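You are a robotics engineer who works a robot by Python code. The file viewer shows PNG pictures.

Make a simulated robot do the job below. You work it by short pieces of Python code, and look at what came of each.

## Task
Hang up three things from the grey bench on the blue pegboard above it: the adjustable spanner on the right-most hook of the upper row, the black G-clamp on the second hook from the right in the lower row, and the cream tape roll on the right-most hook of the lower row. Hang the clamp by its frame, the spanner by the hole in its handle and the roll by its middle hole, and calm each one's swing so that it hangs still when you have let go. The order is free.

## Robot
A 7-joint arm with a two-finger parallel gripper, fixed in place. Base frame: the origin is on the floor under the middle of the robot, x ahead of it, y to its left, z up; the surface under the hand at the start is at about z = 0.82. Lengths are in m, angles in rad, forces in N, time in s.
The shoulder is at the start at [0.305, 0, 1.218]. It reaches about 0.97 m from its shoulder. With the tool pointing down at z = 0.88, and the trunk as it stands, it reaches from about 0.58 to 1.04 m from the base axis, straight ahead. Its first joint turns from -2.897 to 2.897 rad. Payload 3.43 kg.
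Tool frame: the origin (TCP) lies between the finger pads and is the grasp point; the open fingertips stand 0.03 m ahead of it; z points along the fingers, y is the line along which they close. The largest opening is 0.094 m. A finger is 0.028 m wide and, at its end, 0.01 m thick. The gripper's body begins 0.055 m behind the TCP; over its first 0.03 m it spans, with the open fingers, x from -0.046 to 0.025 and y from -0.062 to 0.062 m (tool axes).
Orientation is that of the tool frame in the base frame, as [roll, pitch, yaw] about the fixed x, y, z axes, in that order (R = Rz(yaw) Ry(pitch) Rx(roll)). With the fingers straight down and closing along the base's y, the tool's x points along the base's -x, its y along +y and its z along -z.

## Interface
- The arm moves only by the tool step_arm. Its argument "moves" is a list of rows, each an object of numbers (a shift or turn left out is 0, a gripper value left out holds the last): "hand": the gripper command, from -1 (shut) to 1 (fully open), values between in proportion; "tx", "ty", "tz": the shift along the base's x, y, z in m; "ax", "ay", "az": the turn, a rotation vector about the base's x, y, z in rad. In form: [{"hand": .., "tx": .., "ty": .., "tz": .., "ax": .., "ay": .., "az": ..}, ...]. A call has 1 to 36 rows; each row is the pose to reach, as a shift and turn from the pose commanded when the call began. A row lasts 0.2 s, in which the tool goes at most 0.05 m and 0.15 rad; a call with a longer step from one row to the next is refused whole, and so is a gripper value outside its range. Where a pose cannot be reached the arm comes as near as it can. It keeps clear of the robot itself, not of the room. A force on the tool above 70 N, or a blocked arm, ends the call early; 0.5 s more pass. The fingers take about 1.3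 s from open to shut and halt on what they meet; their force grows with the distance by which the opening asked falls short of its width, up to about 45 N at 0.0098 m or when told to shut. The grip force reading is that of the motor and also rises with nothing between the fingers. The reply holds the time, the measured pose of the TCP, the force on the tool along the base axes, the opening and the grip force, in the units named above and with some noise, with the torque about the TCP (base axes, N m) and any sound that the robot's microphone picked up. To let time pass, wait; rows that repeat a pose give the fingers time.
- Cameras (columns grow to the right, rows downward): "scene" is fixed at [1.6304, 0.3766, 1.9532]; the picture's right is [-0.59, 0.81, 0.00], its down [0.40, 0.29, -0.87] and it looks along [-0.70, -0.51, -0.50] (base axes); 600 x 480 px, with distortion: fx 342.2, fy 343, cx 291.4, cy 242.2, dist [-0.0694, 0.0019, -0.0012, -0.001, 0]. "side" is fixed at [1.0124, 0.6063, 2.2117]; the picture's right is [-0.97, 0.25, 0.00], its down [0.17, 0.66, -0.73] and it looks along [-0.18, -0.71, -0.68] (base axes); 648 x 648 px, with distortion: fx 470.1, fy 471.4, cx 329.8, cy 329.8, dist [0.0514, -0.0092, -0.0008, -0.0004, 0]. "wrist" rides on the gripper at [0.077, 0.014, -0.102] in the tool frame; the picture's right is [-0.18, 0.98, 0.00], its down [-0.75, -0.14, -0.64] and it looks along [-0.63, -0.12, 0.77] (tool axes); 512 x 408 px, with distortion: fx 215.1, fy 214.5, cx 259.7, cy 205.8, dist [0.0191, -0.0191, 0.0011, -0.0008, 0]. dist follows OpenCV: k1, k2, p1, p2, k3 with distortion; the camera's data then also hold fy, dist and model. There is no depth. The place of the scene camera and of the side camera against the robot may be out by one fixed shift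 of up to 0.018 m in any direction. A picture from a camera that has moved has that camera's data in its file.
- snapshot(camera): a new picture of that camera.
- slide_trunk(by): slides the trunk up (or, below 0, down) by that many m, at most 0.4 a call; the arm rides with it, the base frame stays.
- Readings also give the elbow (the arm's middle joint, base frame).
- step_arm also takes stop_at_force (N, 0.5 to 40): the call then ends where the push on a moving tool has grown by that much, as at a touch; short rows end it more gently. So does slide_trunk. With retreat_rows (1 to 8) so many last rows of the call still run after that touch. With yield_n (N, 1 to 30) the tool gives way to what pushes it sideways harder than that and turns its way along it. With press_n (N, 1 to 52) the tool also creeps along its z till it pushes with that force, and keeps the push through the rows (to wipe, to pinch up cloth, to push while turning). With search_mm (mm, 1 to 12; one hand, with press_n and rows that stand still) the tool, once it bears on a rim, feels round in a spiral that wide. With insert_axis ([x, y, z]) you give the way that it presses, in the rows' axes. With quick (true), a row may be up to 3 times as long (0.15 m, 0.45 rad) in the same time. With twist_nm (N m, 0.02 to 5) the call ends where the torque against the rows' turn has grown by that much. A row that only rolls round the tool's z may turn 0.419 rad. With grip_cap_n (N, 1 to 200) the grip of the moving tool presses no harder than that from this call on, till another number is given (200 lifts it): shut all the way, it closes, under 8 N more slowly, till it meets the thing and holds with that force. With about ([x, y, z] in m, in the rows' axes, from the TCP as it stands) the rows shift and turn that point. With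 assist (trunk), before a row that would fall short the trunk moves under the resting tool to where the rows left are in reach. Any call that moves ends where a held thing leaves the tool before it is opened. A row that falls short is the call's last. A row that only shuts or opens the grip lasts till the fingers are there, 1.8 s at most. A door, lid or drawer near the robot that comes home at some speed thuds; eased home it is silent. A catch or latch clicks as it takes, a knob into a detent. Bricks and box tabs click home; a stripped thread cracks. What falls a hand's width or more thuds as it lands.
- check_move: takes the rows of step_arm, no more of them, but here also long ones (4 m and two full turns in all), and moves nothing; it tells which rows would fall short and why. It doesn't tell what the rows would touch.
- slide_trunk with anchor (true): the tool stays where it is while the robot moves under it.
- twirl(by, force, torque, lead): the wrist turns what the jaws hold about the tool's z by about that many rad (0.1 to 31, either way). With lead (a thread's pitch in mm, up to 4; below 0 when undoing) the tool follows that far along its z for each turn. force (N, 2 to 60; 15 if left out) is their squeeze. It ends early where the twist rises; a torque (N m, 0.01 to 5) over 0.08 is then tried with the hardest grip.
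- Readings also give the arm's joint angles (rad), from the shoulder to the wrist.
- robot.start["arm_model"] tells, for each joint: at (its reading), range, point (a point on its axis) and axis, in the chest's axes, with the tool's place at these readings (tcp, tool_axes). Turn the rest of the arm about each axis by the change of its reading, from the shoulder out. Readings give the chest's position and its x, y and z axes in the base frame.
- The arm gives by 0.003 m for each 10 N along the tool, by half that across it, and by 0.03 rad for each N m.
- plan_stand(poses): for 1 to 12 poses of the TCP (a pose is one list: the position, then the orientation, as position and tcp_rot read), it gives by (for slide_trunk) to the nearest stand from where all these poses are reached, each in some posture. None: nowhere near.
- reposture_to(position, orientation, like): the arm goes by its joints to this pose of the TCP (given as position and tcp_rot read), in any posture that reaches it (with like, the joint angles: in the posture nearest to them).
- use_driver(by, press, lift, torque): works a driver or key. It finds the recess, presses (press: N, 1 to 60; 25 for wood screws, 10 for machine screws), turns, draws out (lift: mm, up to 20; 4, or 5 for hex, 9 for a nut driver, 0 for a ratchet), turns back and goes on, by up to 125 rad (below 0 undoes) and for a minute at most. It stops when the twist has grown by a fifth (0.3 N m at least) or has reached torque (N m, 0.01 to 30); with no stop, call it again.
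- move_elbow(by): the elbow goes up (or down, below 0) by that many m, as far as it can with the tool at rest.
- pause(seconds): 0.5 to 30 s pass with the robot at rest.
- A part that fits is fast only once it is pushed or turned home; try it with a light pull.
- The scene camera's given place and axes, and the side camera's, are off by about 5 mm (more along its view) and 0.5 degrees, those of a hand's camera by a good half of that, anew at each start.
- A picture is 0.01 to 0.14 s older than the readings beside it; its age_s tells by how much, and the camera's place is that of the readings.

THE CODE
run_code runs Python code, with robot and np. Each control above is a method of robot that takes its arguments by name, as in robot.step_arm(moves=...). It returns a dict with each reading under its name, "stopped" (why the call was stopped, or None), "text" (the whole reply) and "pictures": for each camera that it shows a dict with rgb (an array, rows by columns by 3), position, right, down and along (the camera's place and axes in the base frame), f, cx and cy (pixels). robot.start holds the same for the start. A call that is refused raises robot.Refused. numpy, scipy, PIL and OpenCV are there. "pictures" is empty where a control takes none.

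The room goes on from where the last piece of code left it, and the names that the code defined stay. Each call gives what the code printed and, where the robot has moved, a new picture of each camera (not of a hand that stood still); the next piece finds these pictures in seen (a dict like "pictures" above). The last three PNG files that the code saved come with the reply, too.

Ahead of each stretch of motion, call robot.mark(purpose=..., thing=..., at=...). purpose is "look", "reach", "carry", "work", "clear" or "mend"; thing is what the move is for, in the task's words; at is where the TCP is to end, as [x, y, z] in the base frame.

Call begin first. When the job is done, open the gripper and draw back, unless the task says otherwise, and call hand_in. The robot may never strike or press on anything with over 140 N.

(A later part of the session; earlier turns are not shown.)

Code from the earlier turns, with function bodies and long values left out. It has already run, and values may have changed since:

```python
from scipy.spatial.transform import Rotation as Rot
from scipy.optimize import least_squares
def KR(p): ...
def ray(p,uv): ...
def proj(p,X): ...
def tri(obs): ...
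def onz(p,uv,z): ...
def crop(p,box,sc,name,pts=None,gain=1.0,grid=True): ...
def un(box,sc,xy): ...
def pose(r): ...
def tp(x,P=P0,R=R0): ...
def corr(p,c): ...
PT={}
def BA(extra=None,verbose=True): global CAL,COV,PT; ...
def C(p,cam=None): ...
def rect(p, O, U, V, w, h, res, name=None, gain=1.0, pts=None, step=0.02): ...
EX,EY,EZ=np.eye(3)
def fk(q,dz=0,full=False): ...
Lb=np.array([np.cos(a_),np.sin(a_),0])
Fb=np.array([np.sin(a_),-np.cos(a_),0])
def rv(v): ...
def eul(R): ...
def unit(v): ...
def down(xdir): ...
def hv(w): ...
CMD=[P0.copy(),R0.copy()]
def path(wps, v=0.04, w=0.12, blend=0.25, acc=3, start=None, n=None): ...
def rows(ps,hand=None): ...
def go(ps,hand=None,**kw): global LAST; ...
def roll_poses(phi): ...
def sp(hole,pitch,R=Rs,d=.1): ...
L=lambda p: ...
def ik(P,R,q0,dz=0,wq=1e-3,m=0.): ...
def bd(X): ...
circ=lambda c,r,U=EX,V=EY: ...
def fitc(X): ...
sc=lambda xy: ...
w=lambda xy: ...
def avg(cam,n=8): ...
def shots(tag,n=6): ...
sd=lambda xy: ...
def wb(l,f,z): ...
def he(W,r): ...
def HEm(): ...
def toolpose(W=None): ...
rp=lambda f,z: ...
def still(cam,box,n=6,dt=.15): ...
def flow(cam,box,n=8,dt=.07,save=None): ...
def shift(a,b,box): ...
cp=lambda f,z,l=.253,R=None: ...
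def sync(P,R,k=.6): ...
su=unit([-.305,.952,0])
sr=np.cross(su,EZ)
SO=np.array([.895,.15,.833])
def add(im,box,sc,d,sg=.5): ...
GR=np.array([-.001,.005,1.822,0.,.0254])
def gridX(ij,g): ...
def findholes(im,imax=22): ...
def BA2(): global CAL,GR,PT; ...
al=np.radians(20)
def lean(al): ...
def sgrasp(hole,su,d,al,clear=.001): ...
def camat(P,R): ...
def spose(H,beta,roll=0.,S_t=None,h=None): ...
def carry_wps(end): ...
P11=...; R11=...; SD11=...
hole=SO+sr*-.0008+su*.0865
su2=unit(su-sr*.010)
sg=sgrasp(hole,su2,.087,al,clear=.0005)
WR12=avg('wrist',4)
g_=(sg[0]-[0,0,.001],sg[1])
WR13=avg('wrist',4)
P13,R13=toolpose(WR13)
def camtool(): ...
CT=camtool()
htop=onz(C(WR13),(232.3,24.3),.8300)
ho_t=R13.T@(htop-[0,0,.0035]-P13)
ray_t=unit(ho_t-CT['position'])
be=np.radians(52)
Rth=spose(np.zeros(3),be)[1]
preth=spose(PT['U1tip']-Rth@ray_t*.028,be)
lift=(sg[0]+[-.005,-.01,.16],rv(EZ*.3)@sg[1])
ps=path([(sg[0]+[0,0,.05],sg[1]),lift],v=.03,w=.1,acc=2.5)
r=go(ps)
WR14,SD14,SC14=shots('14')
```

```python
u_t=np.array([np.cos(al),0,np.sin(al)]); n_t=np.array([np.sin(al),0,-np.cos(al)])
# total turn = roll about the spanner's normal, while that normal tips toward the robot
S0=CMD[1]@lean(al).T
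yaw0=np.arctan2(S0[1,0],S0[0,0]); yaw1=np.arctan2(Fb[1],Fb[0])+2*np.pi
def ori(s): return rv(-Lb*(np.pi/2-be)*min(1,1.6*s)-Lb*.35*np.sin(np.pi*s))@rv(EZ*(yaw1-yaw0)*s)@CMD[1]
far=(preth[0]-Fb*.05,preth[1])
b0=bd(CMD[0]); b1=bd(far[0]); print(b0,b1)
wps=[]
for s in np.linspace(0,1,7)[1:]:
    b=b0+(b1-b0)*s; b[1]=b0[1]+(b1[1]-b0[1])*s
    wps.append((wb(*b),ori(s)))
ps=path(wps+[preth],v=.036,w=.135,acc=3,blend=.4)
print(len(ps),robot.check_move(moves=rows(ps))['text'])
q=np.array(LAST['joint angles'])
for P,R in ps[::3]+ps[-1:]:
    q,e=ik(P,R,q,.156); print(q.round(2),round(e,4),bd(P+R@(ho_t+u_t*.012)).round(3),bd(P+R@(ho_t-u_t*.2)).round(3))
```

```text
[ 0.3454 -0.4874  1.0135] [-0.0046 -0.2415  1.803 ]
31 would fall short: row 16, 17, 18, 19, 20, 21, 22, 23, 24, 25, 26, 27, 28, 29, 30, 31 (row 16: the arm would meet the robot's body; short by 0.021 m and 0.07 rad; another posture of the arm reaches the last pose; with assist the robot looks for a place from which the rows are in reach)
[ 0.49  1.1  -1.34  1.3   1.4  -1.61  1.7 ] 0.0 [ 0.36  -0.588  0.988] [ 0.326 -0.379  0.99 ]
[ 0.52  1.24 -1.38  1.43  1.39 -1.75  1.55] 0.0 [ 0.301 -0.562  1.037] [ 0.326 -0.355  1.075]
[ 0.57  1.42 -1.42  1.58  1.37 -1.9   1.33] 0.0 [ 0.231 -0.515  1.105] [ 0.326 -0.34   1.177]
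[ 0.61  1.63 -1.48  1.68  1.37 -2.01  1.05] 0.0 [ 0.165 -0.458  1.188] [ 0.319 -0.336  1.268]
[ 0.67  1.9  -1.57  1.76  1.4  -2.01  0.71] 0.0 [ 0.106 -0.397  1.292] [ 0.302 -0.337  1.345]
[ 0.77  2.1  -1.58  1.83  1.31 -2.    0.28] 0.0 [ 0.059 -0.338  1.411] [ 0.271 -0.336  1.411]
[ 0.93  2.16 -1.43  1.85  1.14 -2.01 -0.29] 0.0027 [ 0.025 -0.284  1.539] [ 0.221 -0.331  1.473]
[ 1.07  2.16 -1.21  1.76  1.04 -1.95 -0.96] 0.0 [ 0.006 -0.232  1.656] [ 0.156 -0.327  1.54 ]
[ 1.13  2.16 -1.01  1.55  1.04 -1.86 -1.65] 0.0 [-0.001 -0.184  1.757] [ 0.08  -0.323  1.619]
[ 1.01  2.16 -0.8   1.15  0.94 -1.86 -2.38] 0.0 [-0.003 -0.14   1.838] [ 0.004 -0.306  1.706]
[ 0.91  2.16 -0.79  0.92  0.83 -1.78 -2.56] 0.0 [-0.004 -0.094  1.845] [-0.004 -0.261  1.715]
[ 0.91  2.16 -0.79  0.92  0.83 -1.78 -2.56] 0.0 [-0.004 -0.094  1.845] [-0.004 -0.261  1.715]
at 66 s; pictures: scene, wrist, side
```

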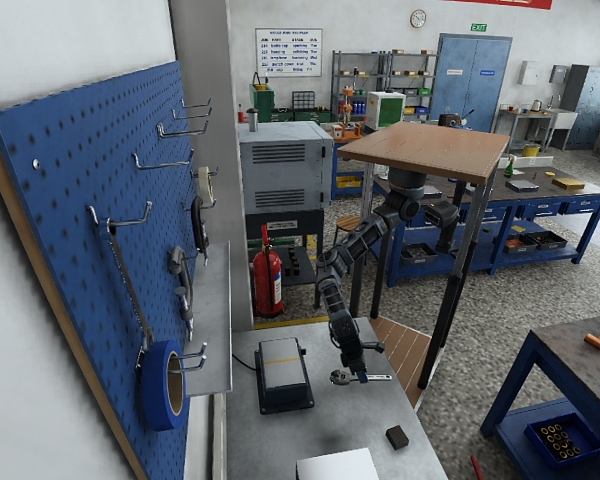

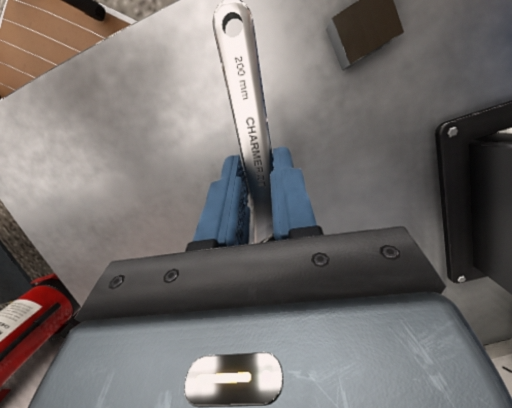

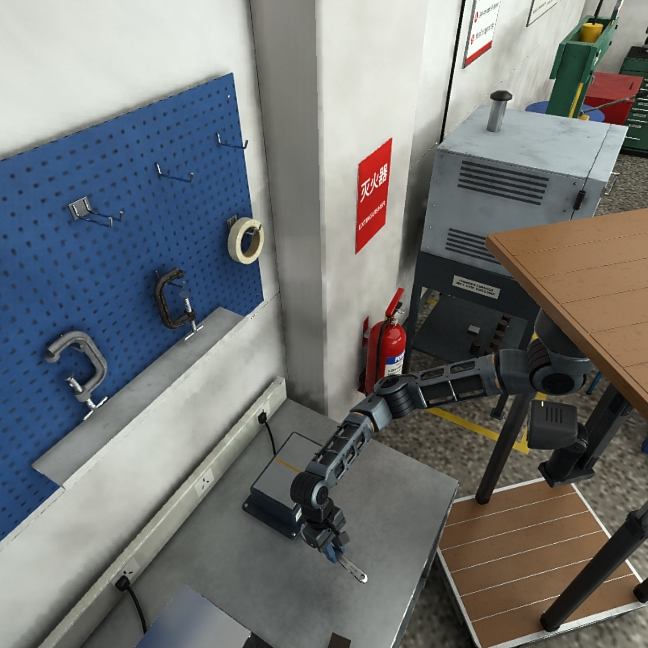

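```python
def mk(extra,bulge,k=2.2):
    def ori(s): return rv(-Lb*(np.pi/2-be)*min(1,k*s)-Lb*extra*np.sin(np.pi*s))@rv(EZ*(yaw1-yaw0)*s)@CMD[1]
    b1=bd(preth[0]-Fb*.03); wps=[]
    for s in np.linspace(0,1,7)[1:]:
        b=b0+(b1-b0)*s; b[1]+=bulge*np.sin(np.pi*s)
        wps.append((wb(*b),ori(s)))
    return path(wps+[preth],v=.036,w=.135,acc=3,blend=.8)
good=None
for ex,bu in((.45,.07),(.55,.08),(.65,.09)):
    ps=mk(ex,bu); t=robot.check_move(moves=rows(ps))['text']; print(ex,bu,len(ps),t)
    if t.startswith('every') and good is None: good=ps
ps=good
q=np.array(LAST['joint angles'])
for P,R in ps[::3]+ps[-1:]:
    q,e=ik(P,R,q,.156); print(q.round(2),round(e,4),bd(P+R@(ho_t+u_t*.012)).round(3),bd(P+R@(ho_t-u_t*.2)).round(3))
```

```text
0.45 0.07 32 would fall short: row 29, 30 (row 29: the arm would meet the robot's body; short by 0.029 m and 5.917 rad; another posture of the arm reaches the last pose; with assist the robot looks for a place from which the rows are in reach)
0.55 0.08 33 would fall short: row 30, 31 (row 30: the arm would meet the robot's body; short by 0.027 m and 5.882 rad; another posture of the arm reaches the last pose; with assist the robot looks for a place from which the rows are in reach)
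0.65 0.09 33 would fall short: row 30, 31 (row 30: the arm would meet the robot's body; short by 0.027 m and 5.864 rad; another posture of the arm reaches the last pose; with assist the robot looks for a place from which the rows are in reach)
Traceback (most recent call last):
  File "code42", line 15, in <module>
    for P,R in ps[::3]+ps[-1:]:
               ~~^^^^^
TypeError: 'NoneType' object is not subscriptable
at 66 s; pictures: scene, wrist, side
```

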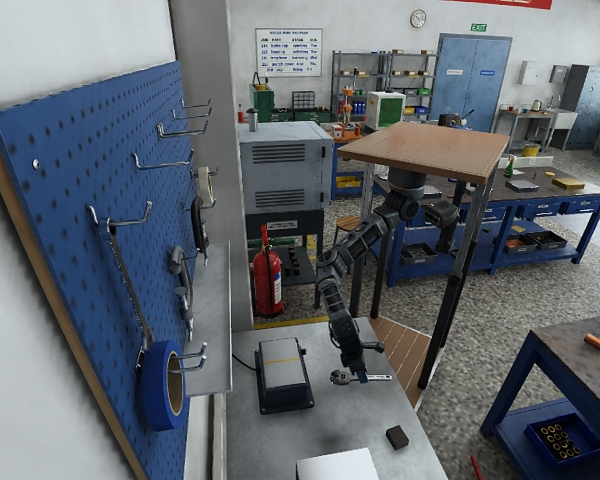

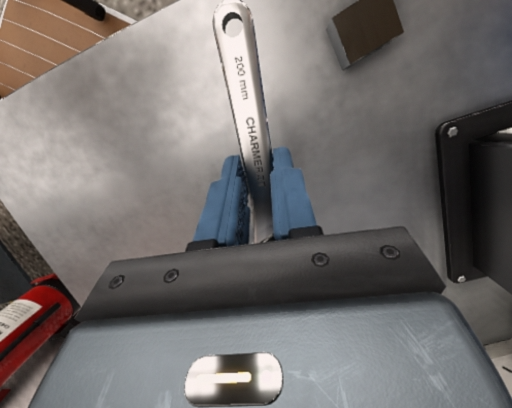

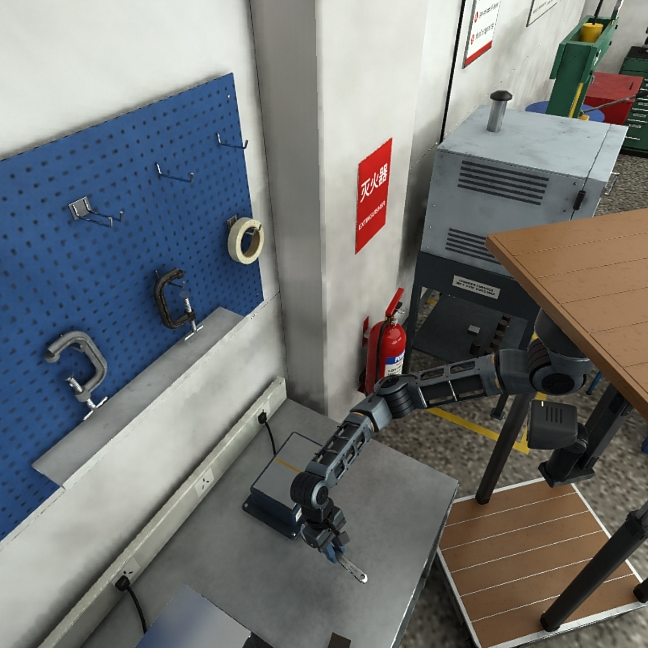

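```python
def rows(ps,hand=None):
    out=[];prev=np.zeros(3)
    for i,(P,R) in enumerate(ps):
        d=P-CMD[0]; a=Rot.from_matrix(R@CMD[1].T).as_rotvec()
        if np.linalg.norm(a)>1:
            b=a-2*np.pi*unit(a)
            if np.linalg.norm(b-prev)<np.linalg.norm(a-prev): a=b
        prev=a
        r=dict(zip(('tx','ty','tz','ax','ay','az'),map(float,np.r_[d,a])))
        h=hand[i] if isinstance(hand,(list,np.ndarray)) else hand
        if h is not None: r['hand']=float(h)
        out.append(r)
    return out
good=None
for ex,bu in((.55,.08),(.45,.07),(.65,.09)):
    ps=mk(ex,bu); t=robot.check_move(moves=rows(ps))['text']; print(ex,bu,len(ps),t)
    if t.startswith('every') and good is None: good=ps
ps=good
q=np.array(LAST['joint angles'])
for P,R in ps[::3]+ps[-1:]:
    q,e=ik(P,R,q,.156); print(q.round(2),round(e,4),bd(P+R@(ho_t+u_t*.012)).round(3),bd(P+R@(ho_t-u_t*.2)).round(3))
print([round(float(np.linalg.norm(P+R@ho_t-PT['U1tip'])),3) for P,R in ps[-10:]])
```

```text
0.55 0.08 33 would fall short: row 30 (row 30: the arm would meet the robot's body; short by 0.019 m and 0.087 rad; another posture of the arm reaches the last pose; with assist the robot looks for a place from which the rows are in reach)
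0.45 0.07 32 would fall short: row 29 (row 29: the arm would meet the robot's body; short by 0.019 m and 0.07 rad; another posture of the arm reaches the last pose; with assist the robot looks for a place from which the rows are in reach)
0.65 0.09 33 would fall short: row 30 (row 30: the arm would meet the robot's body; short by 0.006 m and 0.035 rad; another posture of the arm reaches the last pose; with assist the robot looks for a place from which the rows are in reach)
Traceback (most recent call last):
  File "code43", line 21, in <module>
    for P,R in ps[::3]+ps[-1:]:
               ~~^^^^^
TypeError: 'NoneType' object is not subscriptable
at 66 s; pictures: scene, wrist, side
```

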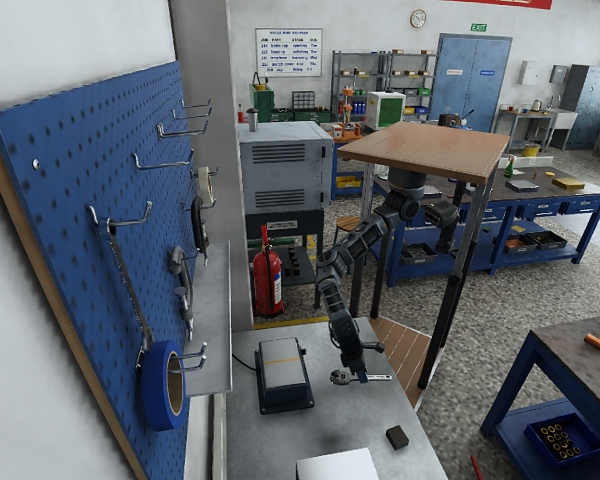

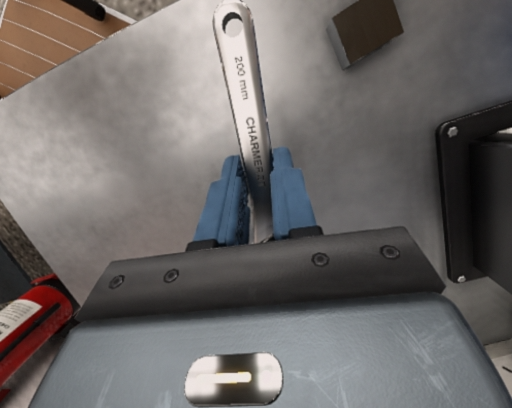

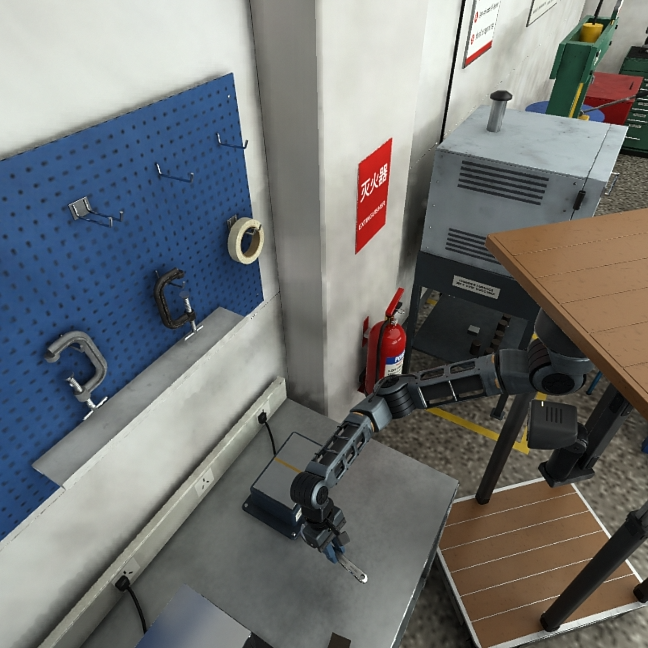

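```python
be=np.radians(48); Rth=spose(np.zeros(3),be)[1]
preth=spose(PT['U1tip']-Rth@ray_t*.030,be)
bf=np.radians(36); far=spose(PT['U1tip']-Fb*.065+EZ*.012,bf)
def mk(extra,bulge,k=2.0):
    def ori(s): return rv(-Lb*(np.pi/2-bf)*min(1,k*s)-Lb*extra*np.sin(np.pi*s))@rv(EZ*(yaw1-yaw0)*s)@CMD[1]
    b1=bd(far[0]); wps=[]
    for s in np.linspace(0,1,7)[1:]:
        b=b0+(b1-b0)*s; b[1]+=bulge*np.sin(np.pi*s)
        wps.append((wb(*b),ori(s)))
    return path(wps+[preth],v=.036,w=.135,acc=5,blend=.5)
ps=mk(.4,.07); t=robot.check_move(moves=rows(ps))['text']; print(len(ps),t)
for P,R in ps[::3]+ps[-4:]: print(bd(P+R@(ho_t+u_t*.012)).round(3),bd(P+R@(ho_t-u_t*.2)).round(3))
fmax=max(max(bd(P+R@(ho_t+u_t*.012))[1],bd(P+R@(ho_t-u_t*.2))[1]) for P,R in ps if (P+R@ho_t)[2]<1.7); print(fmax)
if t.startswith('every') and len(ps)<=36 and fmax<-.14:
    r=go(ps)
    WR15,SD15,SC15=shots('15',8); he(WR15,r); P15,R15=toolpose(WR15)
    hk=[PT[k] for k in PT if k[:2]=='U1']
    crop(WR15,(190,0,280,80),11,'a.png',pts=proj(C(WR15),hk))
    crop(SD15,(210,115,310,195),11,'b.png',pts=proj(C(SD15),[P15+R15@(ho_t+n_t*.0035),PT['U1tip']]))
    crop(SC15,(175,80,275,160),11,'c.png',pts=proj(C(SC15),[P15+R15@(ho_t+n_t*.0035),P15+R15@(ho_t+u_t*.012),P15+R15@(ho_t-u_t*.198),PT['U1tip']]))
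```

```text
35 would fall short: row 33 (row 33: the arm would meet the robot's body; short by 0.01 m and 0.07 rad; another posture of the arm reaches the last pose; with assist the robot looks for a place from which the rows are in reach)
[ 0.361 -0.589  0.987] [ 0.326 -0.38   0.988]
[ 0.329 -0.563  1.008] [ 0.326 -0.354  1.038]
[ 0.268 -0.502  1.053] [ 0.327 -0.316  1.135]
[ 0.207 -0.432  1.115] [ 0.325 -0.293  1.224]
[ 0.151 -0.359  1.194] [ 0.317 -0.28   1.299]
[ 0.1   -0.299  1.297] [ 0.3   -0.267  1.36 ]
[ 0.058 -0.25   1.416] [ 0.27  -0.251  1.412]
[ 0.025 -0.214  1.546] [ 0.219 -0.239  1.463]
[ 0.008 -0.183  1.663] [ 0.153 -0.241  1.52 ]
[ 0.001 -0.156  1.764] [ 0.078 -0.251  1.59 ]
[-0.001 -0.13   1.838] [ 0.006 -0.26   1.671]
[-0.004 -0.098  1.845] [-0.004 -0.255  1.703]
[-0.003 -0.114  1.844] [-0.001 -0.258  1.688]
[-0.003 -0.103  1.845] [-0.003 -0.256  1.698]
[-0.004 -0.098  1.845] [-0.004 -0.255  1.703]
[-0.004 -0.097  1.845] [-0.004 -0.255  1.703]
-0.17368189746048465
at 66 s; pictures: scene, wrist, side
```

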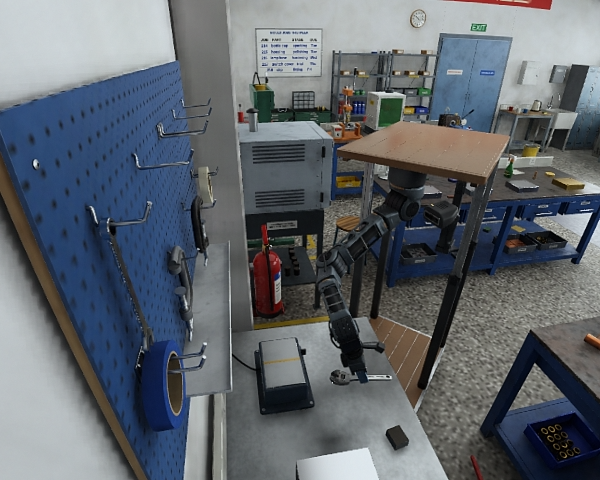

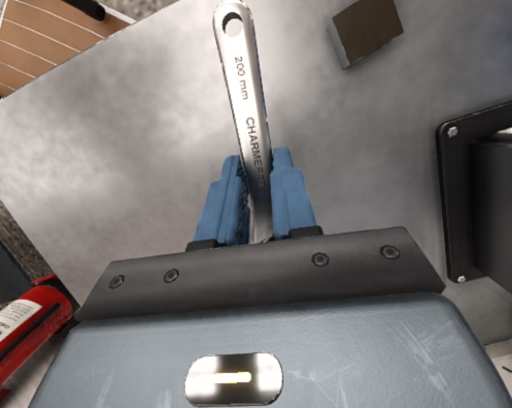

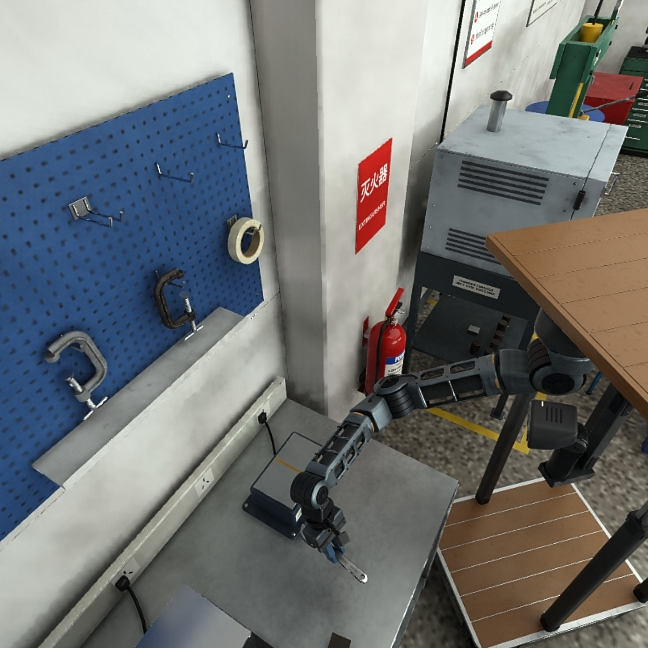

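```python
bf=np.radians(35); far=spose(PT['U1tip']-Fb*.06+EZ*.014+Lb*.024,bf)
def mk(extra,bulge,k=2.0):
    def ori(s): return rv(-Lb*(np.pi/2-bf)*min(1,k*s)-Lb*extra*np.sin(np.pi*s))@rv(EZ*(yaw1-yaw0)*s)@CMD[1]
    b1=bd(far[0]); wps=[]
    for s in np.linspace(0,1,7)[1:]:
        b=b0+(b1-b0)*s; b[1]+=bulge*np.sin(np.pi*s)
        wps.append((wb(*b),ori(s)))
    return path(wps,v=.036,w=.135,acc=4,blend=.5)
ps=mk(.35,.06); t=robot.check_move(moves=rows(ps))['text']; print(len(ps),t)
if t.startswith('every') and len(ps)<=36:
    r=go(ps)
    WR15,SD15,SC15=shots('15',8); he(WR15,r); P15,R15=toolpose(WR15)
    hk=[PT[k] for k in PT if k[:2]=='U1']
    crop(WR15,(200,0,300,80),11,'a.png',pts=proj(C(WR15),hk))
    crop(SD15,(210,115,310,215),11,'b.png',pts=proj(C(SD15),[P15+R15@(ho_t+n_t*.0035),PT['U1tip']]))
    crop(SC15,(175,80,295,170),9,'c.png',pts=proj(C(SC15),[P15+R15@(ho_t+n_t*.0035),P15+R15@(ho_t+u_t*.012),P15+R15@(ho_t-u_t*.198),PT['U1tip']]))
```

```text
33 every row is in reach
time_s: 73.5
position: [0.8605, -0.287, 1.7777]
tcp_rot: [-3.133, -1.309, -0.787]
wrist_force: [-1.3, 0.1, -2.0]
ft_torque: [0.04, 0.03, 0.02]
gripper_width: 0.0204
gripper_force: 45.0
joint angles: [1.072, 2.059, -0.859, 1.396, 0.757, -1.669, -2.276]
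elbow: [0.4959, -0.2873, 1.5874]
joints allow a turn about the tool's z of: [6.283, 0.0]
trunk travel left (down, up): [-0.489, 0.001]
chest position: [0.3078, -0.0013, 1.3721]
chest axes: [[1.0, 0.0, -0.0016], [0.0, 1.0, 0.0005], [0.0016, -0.0005, 1.0]]
stopped None err [ 0.0016  0.0007 -0.0005] [ 0.0016 -0.0016  0.0015]
cam pos sd [0. 0. 0.]
at 73 s; pictures: scene, wrist, side, a.png, b.png, c.png
```

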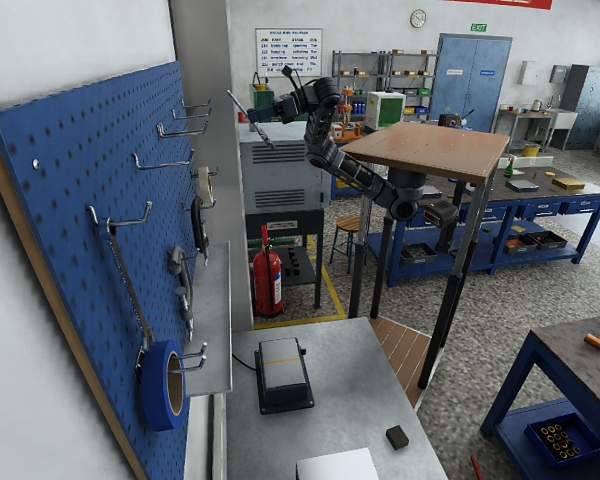

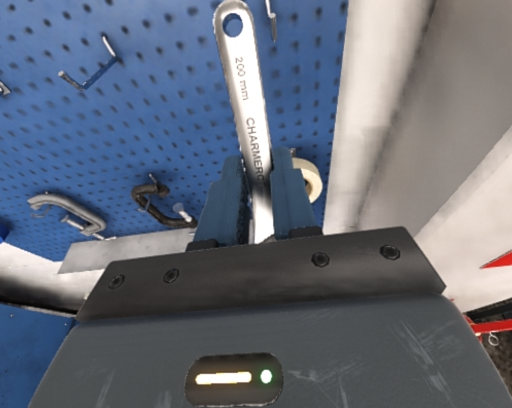

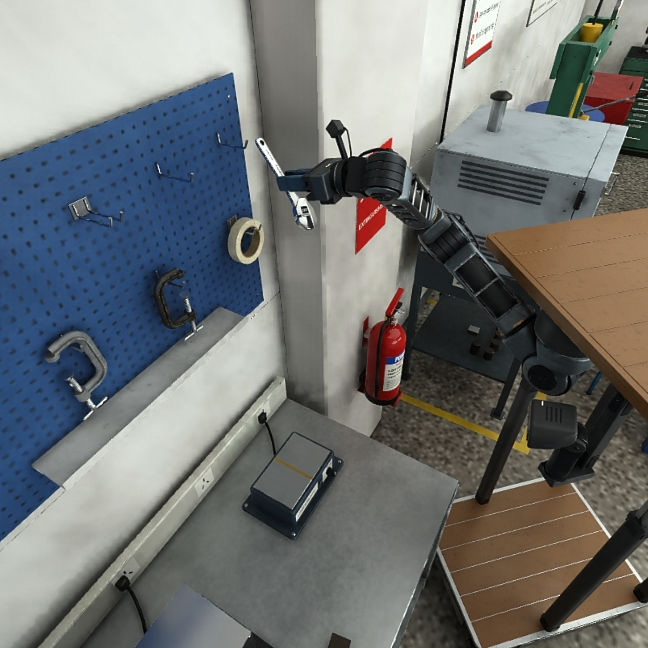

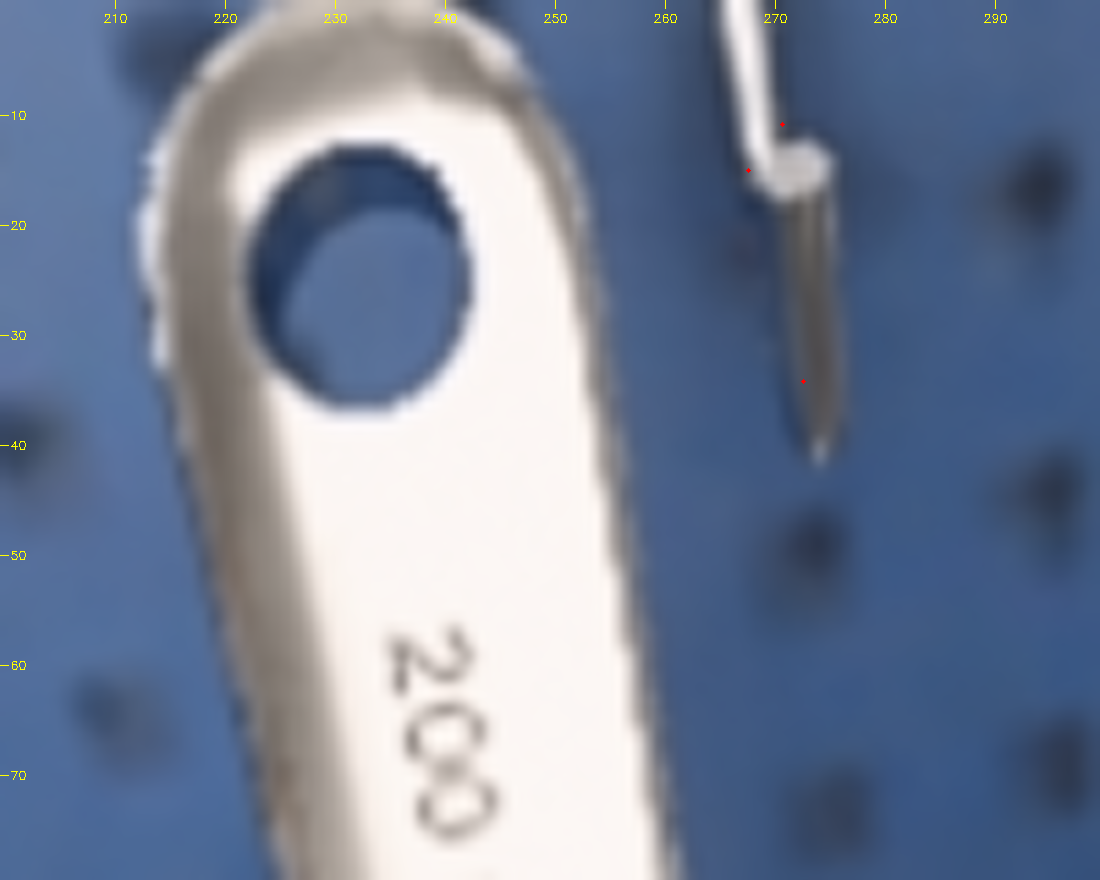

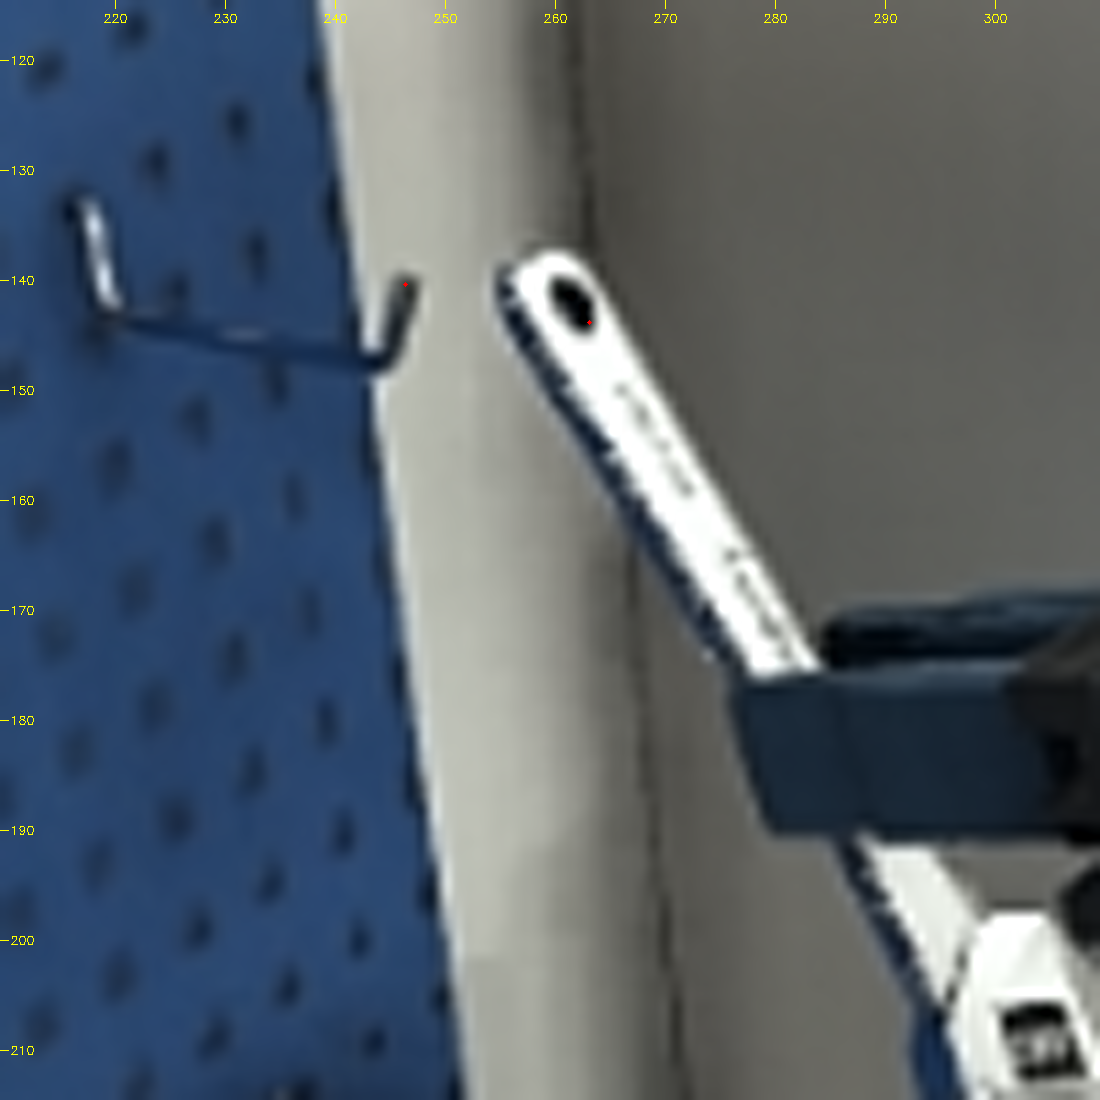

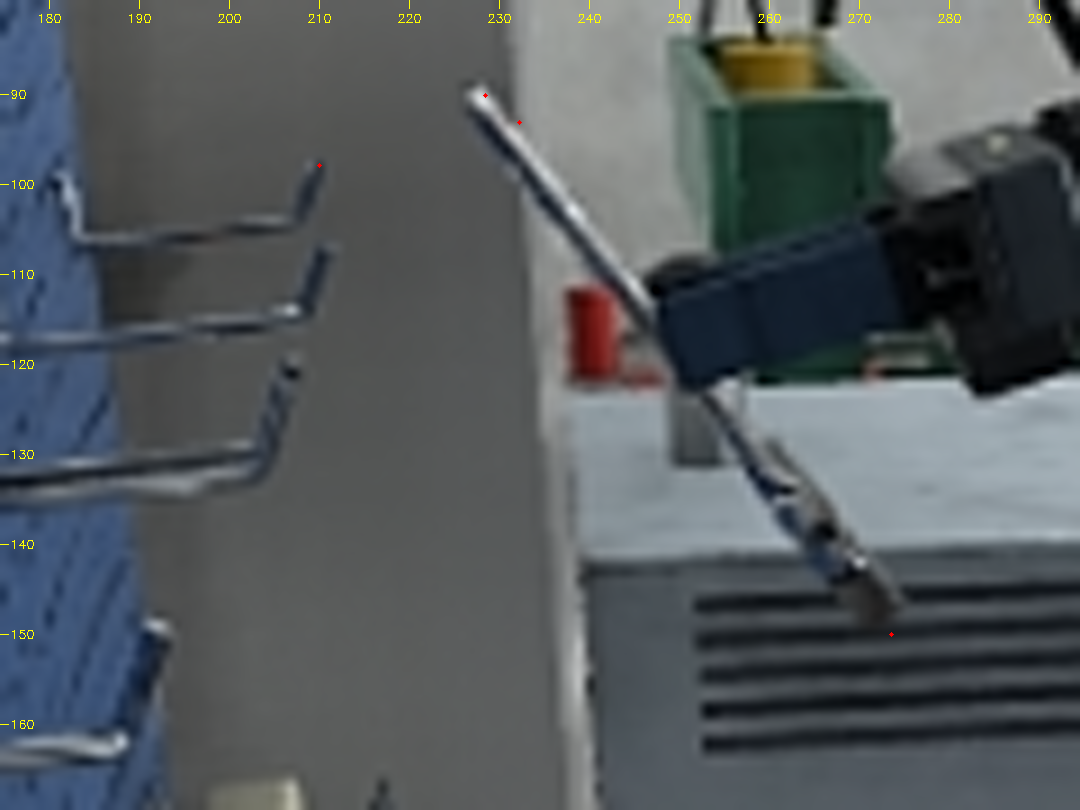

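```python
def locate(tag,P,R,wobs=(),tobs=(),grid=True):
    # wobs: (world point, wrist px, sigma); tobs: (picture, tool point, px, sigma)
    hh=findholes('WR'+tag,10) if grid else []
    def f(x):
        Pt=P+x[:3]; Rt=rv(x[3:])@R; cam=camat(Pt,Rt); r=[x[:3]/.005,x[3:]/.004]
        for X,uv,s_ in wobs: r.append((proj(cam,X)-uv)/s_)
        for p,Xt,uv,s_ in tobs: r.append((proj(C(p),Pt+Rt@Xt)-uv)/s_)
        if hh: r.append(((proj(cam,gridX([h[1] for h in hh],GR))-np.array([h[2] for h in hh]))/1.5).ravel())
        return np.concatenate(r)
    s=least_squares(f,np.zeros(6),x_scale=1e-3,loss='soft_l1',f_scale=2); x=s.x; Pt=P+x[:3]; Rt=rv(x[3:])@R
    d=Pt+Rt@ho_t-(P+R@ho_t)
    print('holes',len(hh),'hole offset l,f,z mm',1e3*np.array([d@Lb,d@Fb,d[2]]),'rot',x[3:],'res',s.fun[6:6+2*(len(wobs)+len(tobs))].round(1))
    return Pt,Rt
a=lambda xy:un((200,0),11,xy)
wobs=[(PT['U1tip'],a((803,170)),.5),(PT['U1bend'],a((819,422)),1.)]
tobs=[(SD15,ho_t+n_t*.0035,un((210,115),11,(572,304)),.25),(SC15,ho_t+u_t*.012,un((175,80),9,(475,92)),.4)]
locate('15',P15,R15,wobs,()); locate('15',P15,R15,(),tobs,grid=False); locate('15',P15,R15,wobs,tobs,grid=False)
Pt,Rt=locate('15',P15,R15,wobs,tobs)
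print('true hole',bd(Pt+Rt@ho_t),'cmd',bd(CMD[0]+CMD[1]@ho_t))
tipd=unit(PT['U1tip']-PT['U1bend'])
for b in(44,48,52,55):
    be=np.radians(b); Rth=spose(np.zeros(3),be)[1]
    preth=spose(PT['U1tip']-Rth@ray_t*.020-[.002,-.002,.002],be)
    ps=path([preth],v=.012,w=.04,acc=2); ps2=path([spose(PT['U1tip']+tipd*.005,be),spose(PT['U1bend']+tipd*.005,be),spose(PT['U1bend'],.55),spose(PT['U1bend']+Fb*.012,.3)],v=.003,w=.04,start=preth,acc=1)
    print(b,len(ps),len(ps2),robot.check_move(moves=rows((ps+ps2)[:36]))['text'])
```

```text
holes 54 hole offset l,f,z mm [0.7138 1.2728 2.3441] rot [ 0.0003 -0.0027  0.002 ] res [-0.3  0.2  0.2  0.1]
holes 0 hole offset l,f,z mm [0.1663 3.306  2.3929] rot [0.0001 0.0001 0.    ] res [ 0.2  0.6 -0.6 -1.2]
holes 0 hole offset l,f,z mm [0.7655 2.9599 2.1751] rot [0.0018 0.0008 0.0005] res [-0.2  0.4  0.2  0.3  0.1  1.5 -0.2 -1. ]
holes 54 hole offset l,f,z mm [0.6016 2.6624 2.3229] rot [ 0.0029 -0.0012  0.0039] res [-0.   0.6  0.3  0.3  0.8  1.2  0.  -1.1]
true hole [ 0.0238 -0.1368  1.8373] cmd [ 0.0229 -0.1395  1.8374]
44 6 34 every row is in reach
48 8 36 every row is in reach
52 10 38 every row is in reach
55 11 39 every row is in reach
at 73 s; pictures: scene, wrist, side
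```

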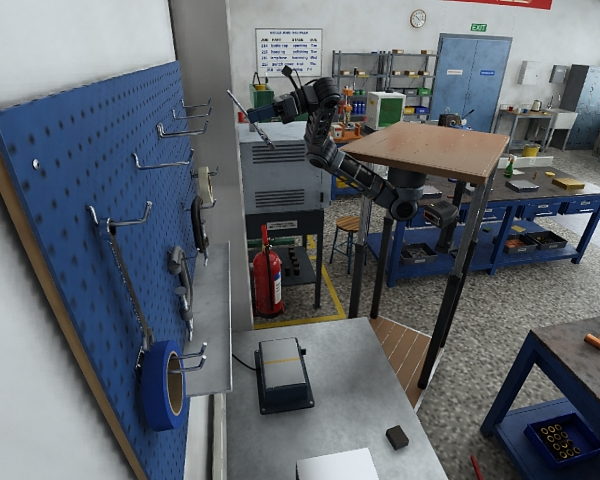

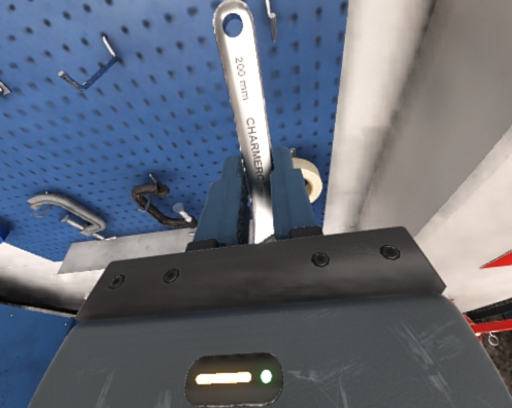

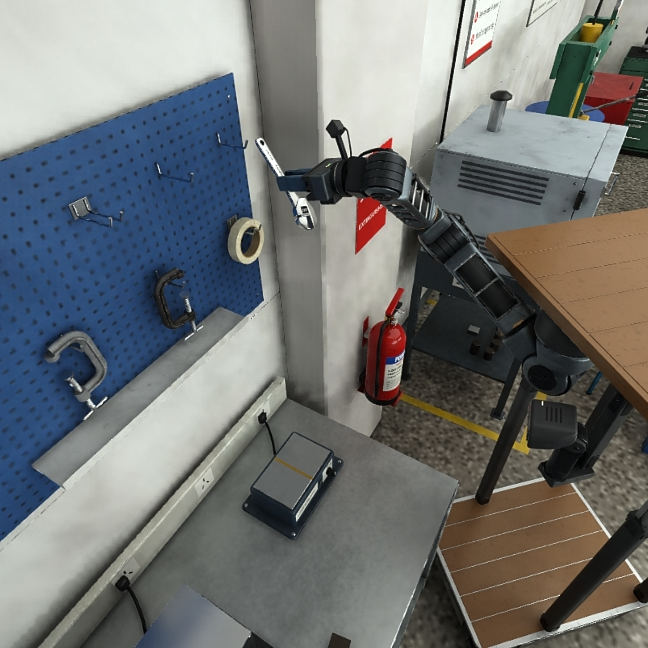

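```python
def settrue(Pt,Rt):
    CMD[0]=CMD[0]+(Pt+Rt@ho_t)-(CMD[0]+CMD[1]@ho_t)
settrue(Pt,Rt)
be=np.radians(50); Rth=spose(np.zeros(3),be)[1]
preth=spose(PT['U1tip']-Rth@ray_t*.015,be)
ps=path([preth],v=.012,w=.04,acc=3)
t=robot.check_move(moves=rows(ps))['text']; print(t)
def look(tag):
    W,S_,C_=shots(tag,8); P,R=CMD
    hk=[PT[k] for k in PT if k[:2]=='U1']
    crop(W,(205,0,265,60),14,'a.png',pts=proj(camat(P,R),hk))
    crop(S_,(212,120,282,180),14,'b.png',pts=proj(C(S_),[P+R@(ho_t+n_t*.0035),PT['U1tip']]))
    crop(C_,(178,80,248,140),14,'c.png',pts=proj(C(C_),[P+R@(ho_t+u_t*.012),PT['U1tip']]))
    return W,S_,C_
if t.startswith('every'):
    r=go(ps)
    WR16,SD16,SC16=look('16')
```

```text
every row is in reach
time_s: 76.3
position: [0.8621, -0.3283, 1.791]
tcp_rot: [3.14, -1.046, -0.78]
wrist_force: [1.5, 0.7, -2.4]
ft_torque: [0.05, 0.0, 0.0]
gripper_width: 0.0204
gripper_force: 45.0
joint angles: [0.85, 2.061, -0.639, 0.997, 0.609, -1.827, -2.613]
elbow: [0.5467, -0.2403, 1.5906]
joints allow a turn about the tool's z of: [6.283, 0.0]
trunk travel left (down, up): [-0.489, 0.001]
chest position: [0.3079, -0.0013, 1.3722]
chest axes: [[1.0, 0.0, -0.0016], [0.0, 1.0, 0.0005], [0.0016, -0.0005, 1.0]]
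stopped None err [-0.0033  0.0015 -0.0017] [ 0.0003  0.0014 -0.0012]
cam pos sd [0. 0. 0.]
at 76 s; pictures: scene, wrist, side, a.png, b.png, c.png
```

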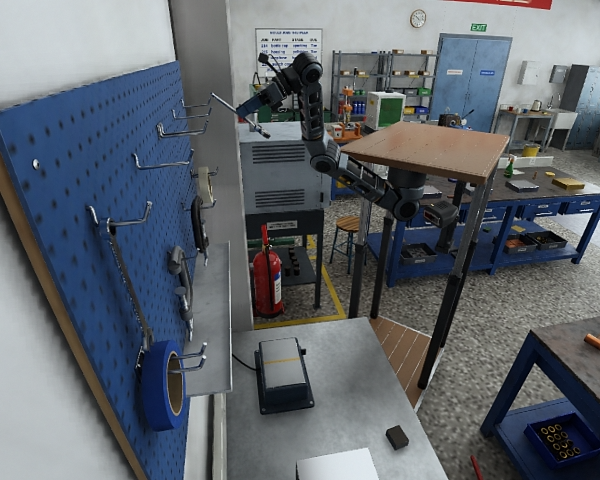

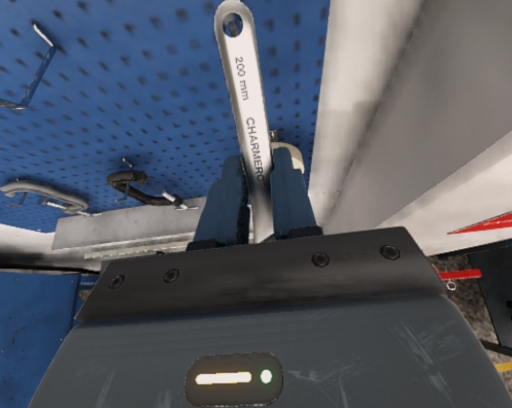

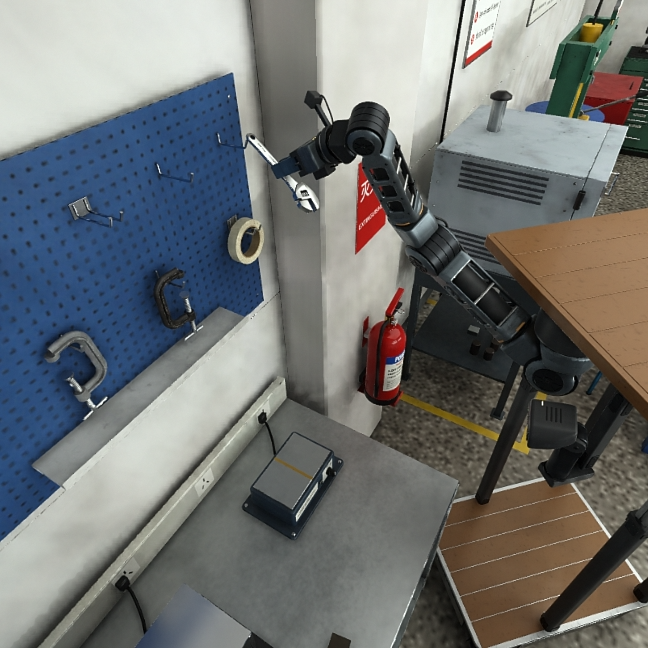

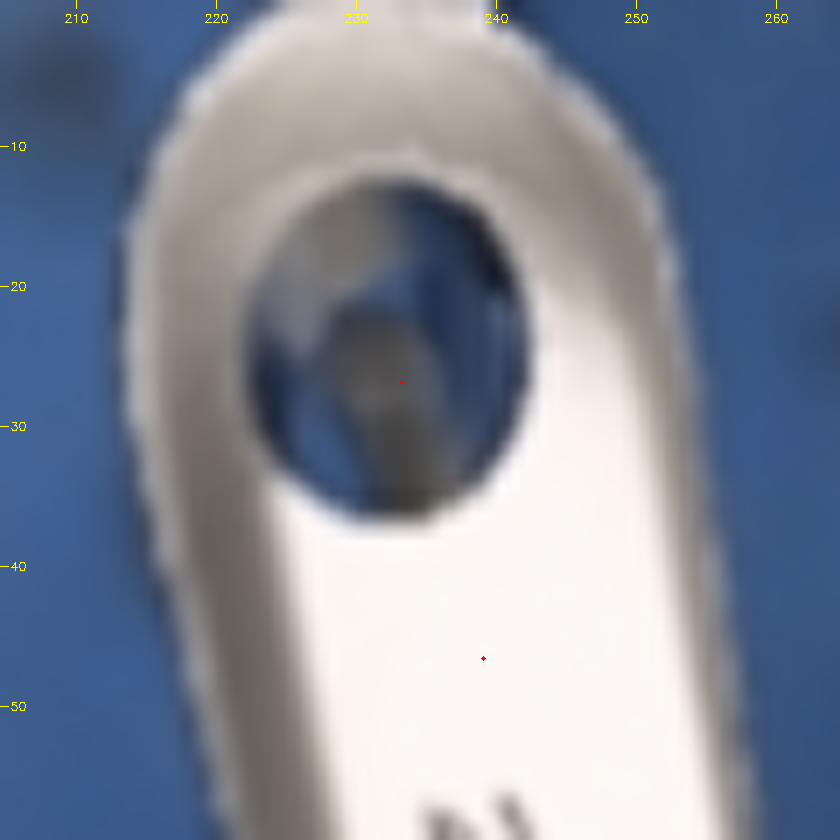

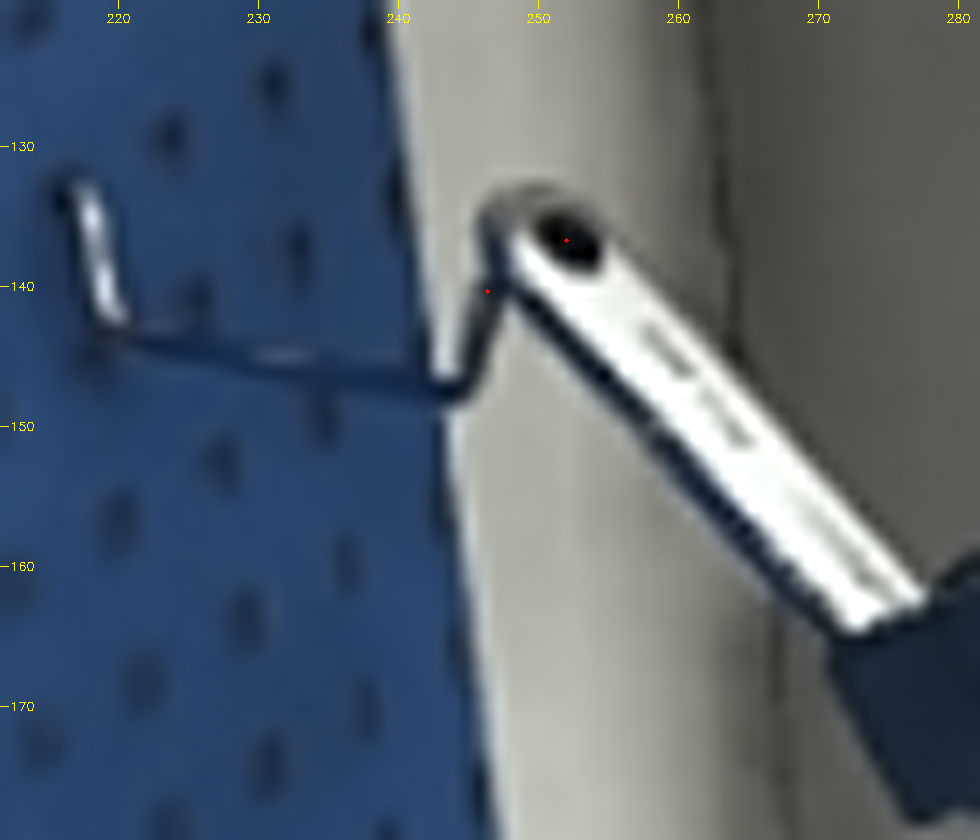

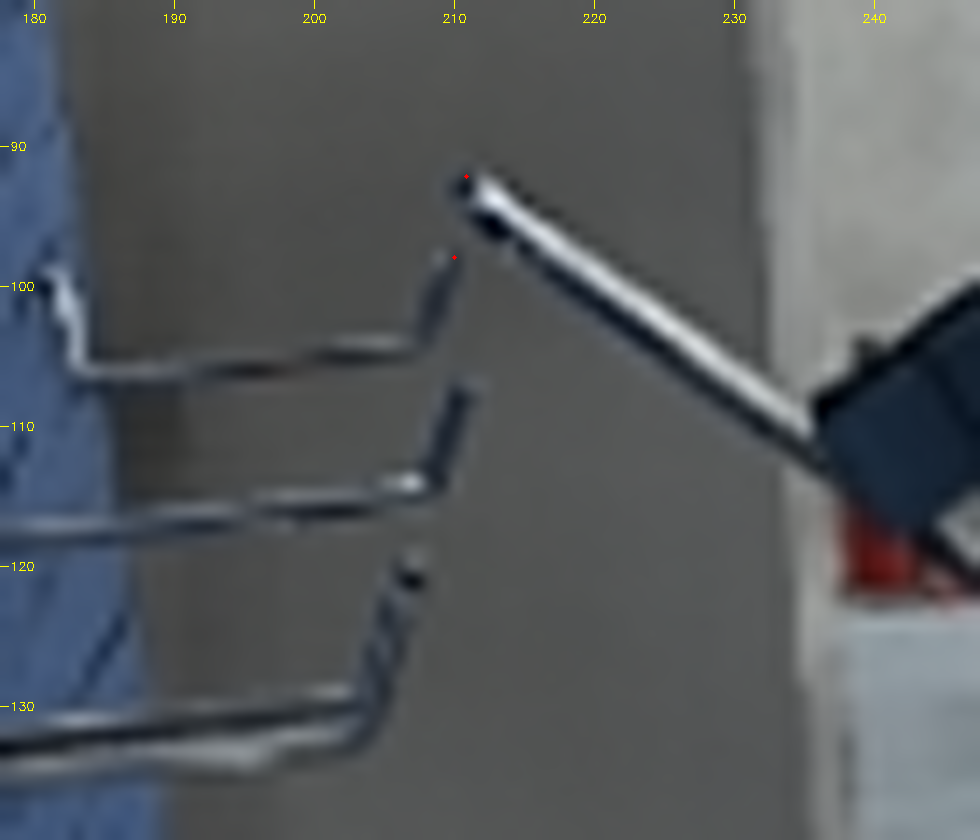

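```python
wa=lambda xy:un((205,0),14,xy); sa=lambda xy:un((212,120),14,xy)
Pt,Rt=locate('16',*CMD,[(PT['U1tip'],wa((378,356)),.5)],[(SD16,ho_t+n_t*.0035,sa((568,241)),.25)])
settrue(Pt,Rt)
T_=PT['U1tip']
ps=path([spose(T_+tipd*.006,be),spose(T_-tipd*.005,be)],v=.0025,acc=1.5,blend=.15)
print(len(ps))
r=go(ps,stop_at_force=3)
WR17,SD17,SC17=look('17')
```

```text
holes 46 hole offset l,f,z mm [-0.75   -0.4868 -0.6931] rot [ 0.0027 -0.0021  0.0039] res [0.5 0.7 1.3 0.6]
11
time_s: 78.7
position: [0.8772, -0.3383, 1.7807]
tcp_rot: [-3.141, -1.046, -0.78]
wrist_force: [0.6, 0.1, -3.1]
ft_torque: [-0.01, -0.01, -0.01]
gripper_width: 0.0204
gripper_force: 45.1
joint angles: [0.843, 2.044, -0.649, 0.974, 0.6, -1.792, -2.618]
elbow: [0.5535, -0.2407, 1.5863]
joints allow a turn about the tool's z of: [6.283, -0.349]
trunk travel left (down, up): [-0.489, 0.001]
chest position: [0.308, -0.0013, 1.3722]
chest axes: [[1.0, 0.0, -0.0016], [0.0, 1.0, 0.0005], [0.0016, -0.0005, 1.0]]
stopped None err [ 0.0001  0.0011 -0.0001] [0.0011 0.0006 0.0007]
cam pos sd [0. 0. 0.]
at 79 s; pictures: scene, wrist, side, a.png, b.png, c.png
```

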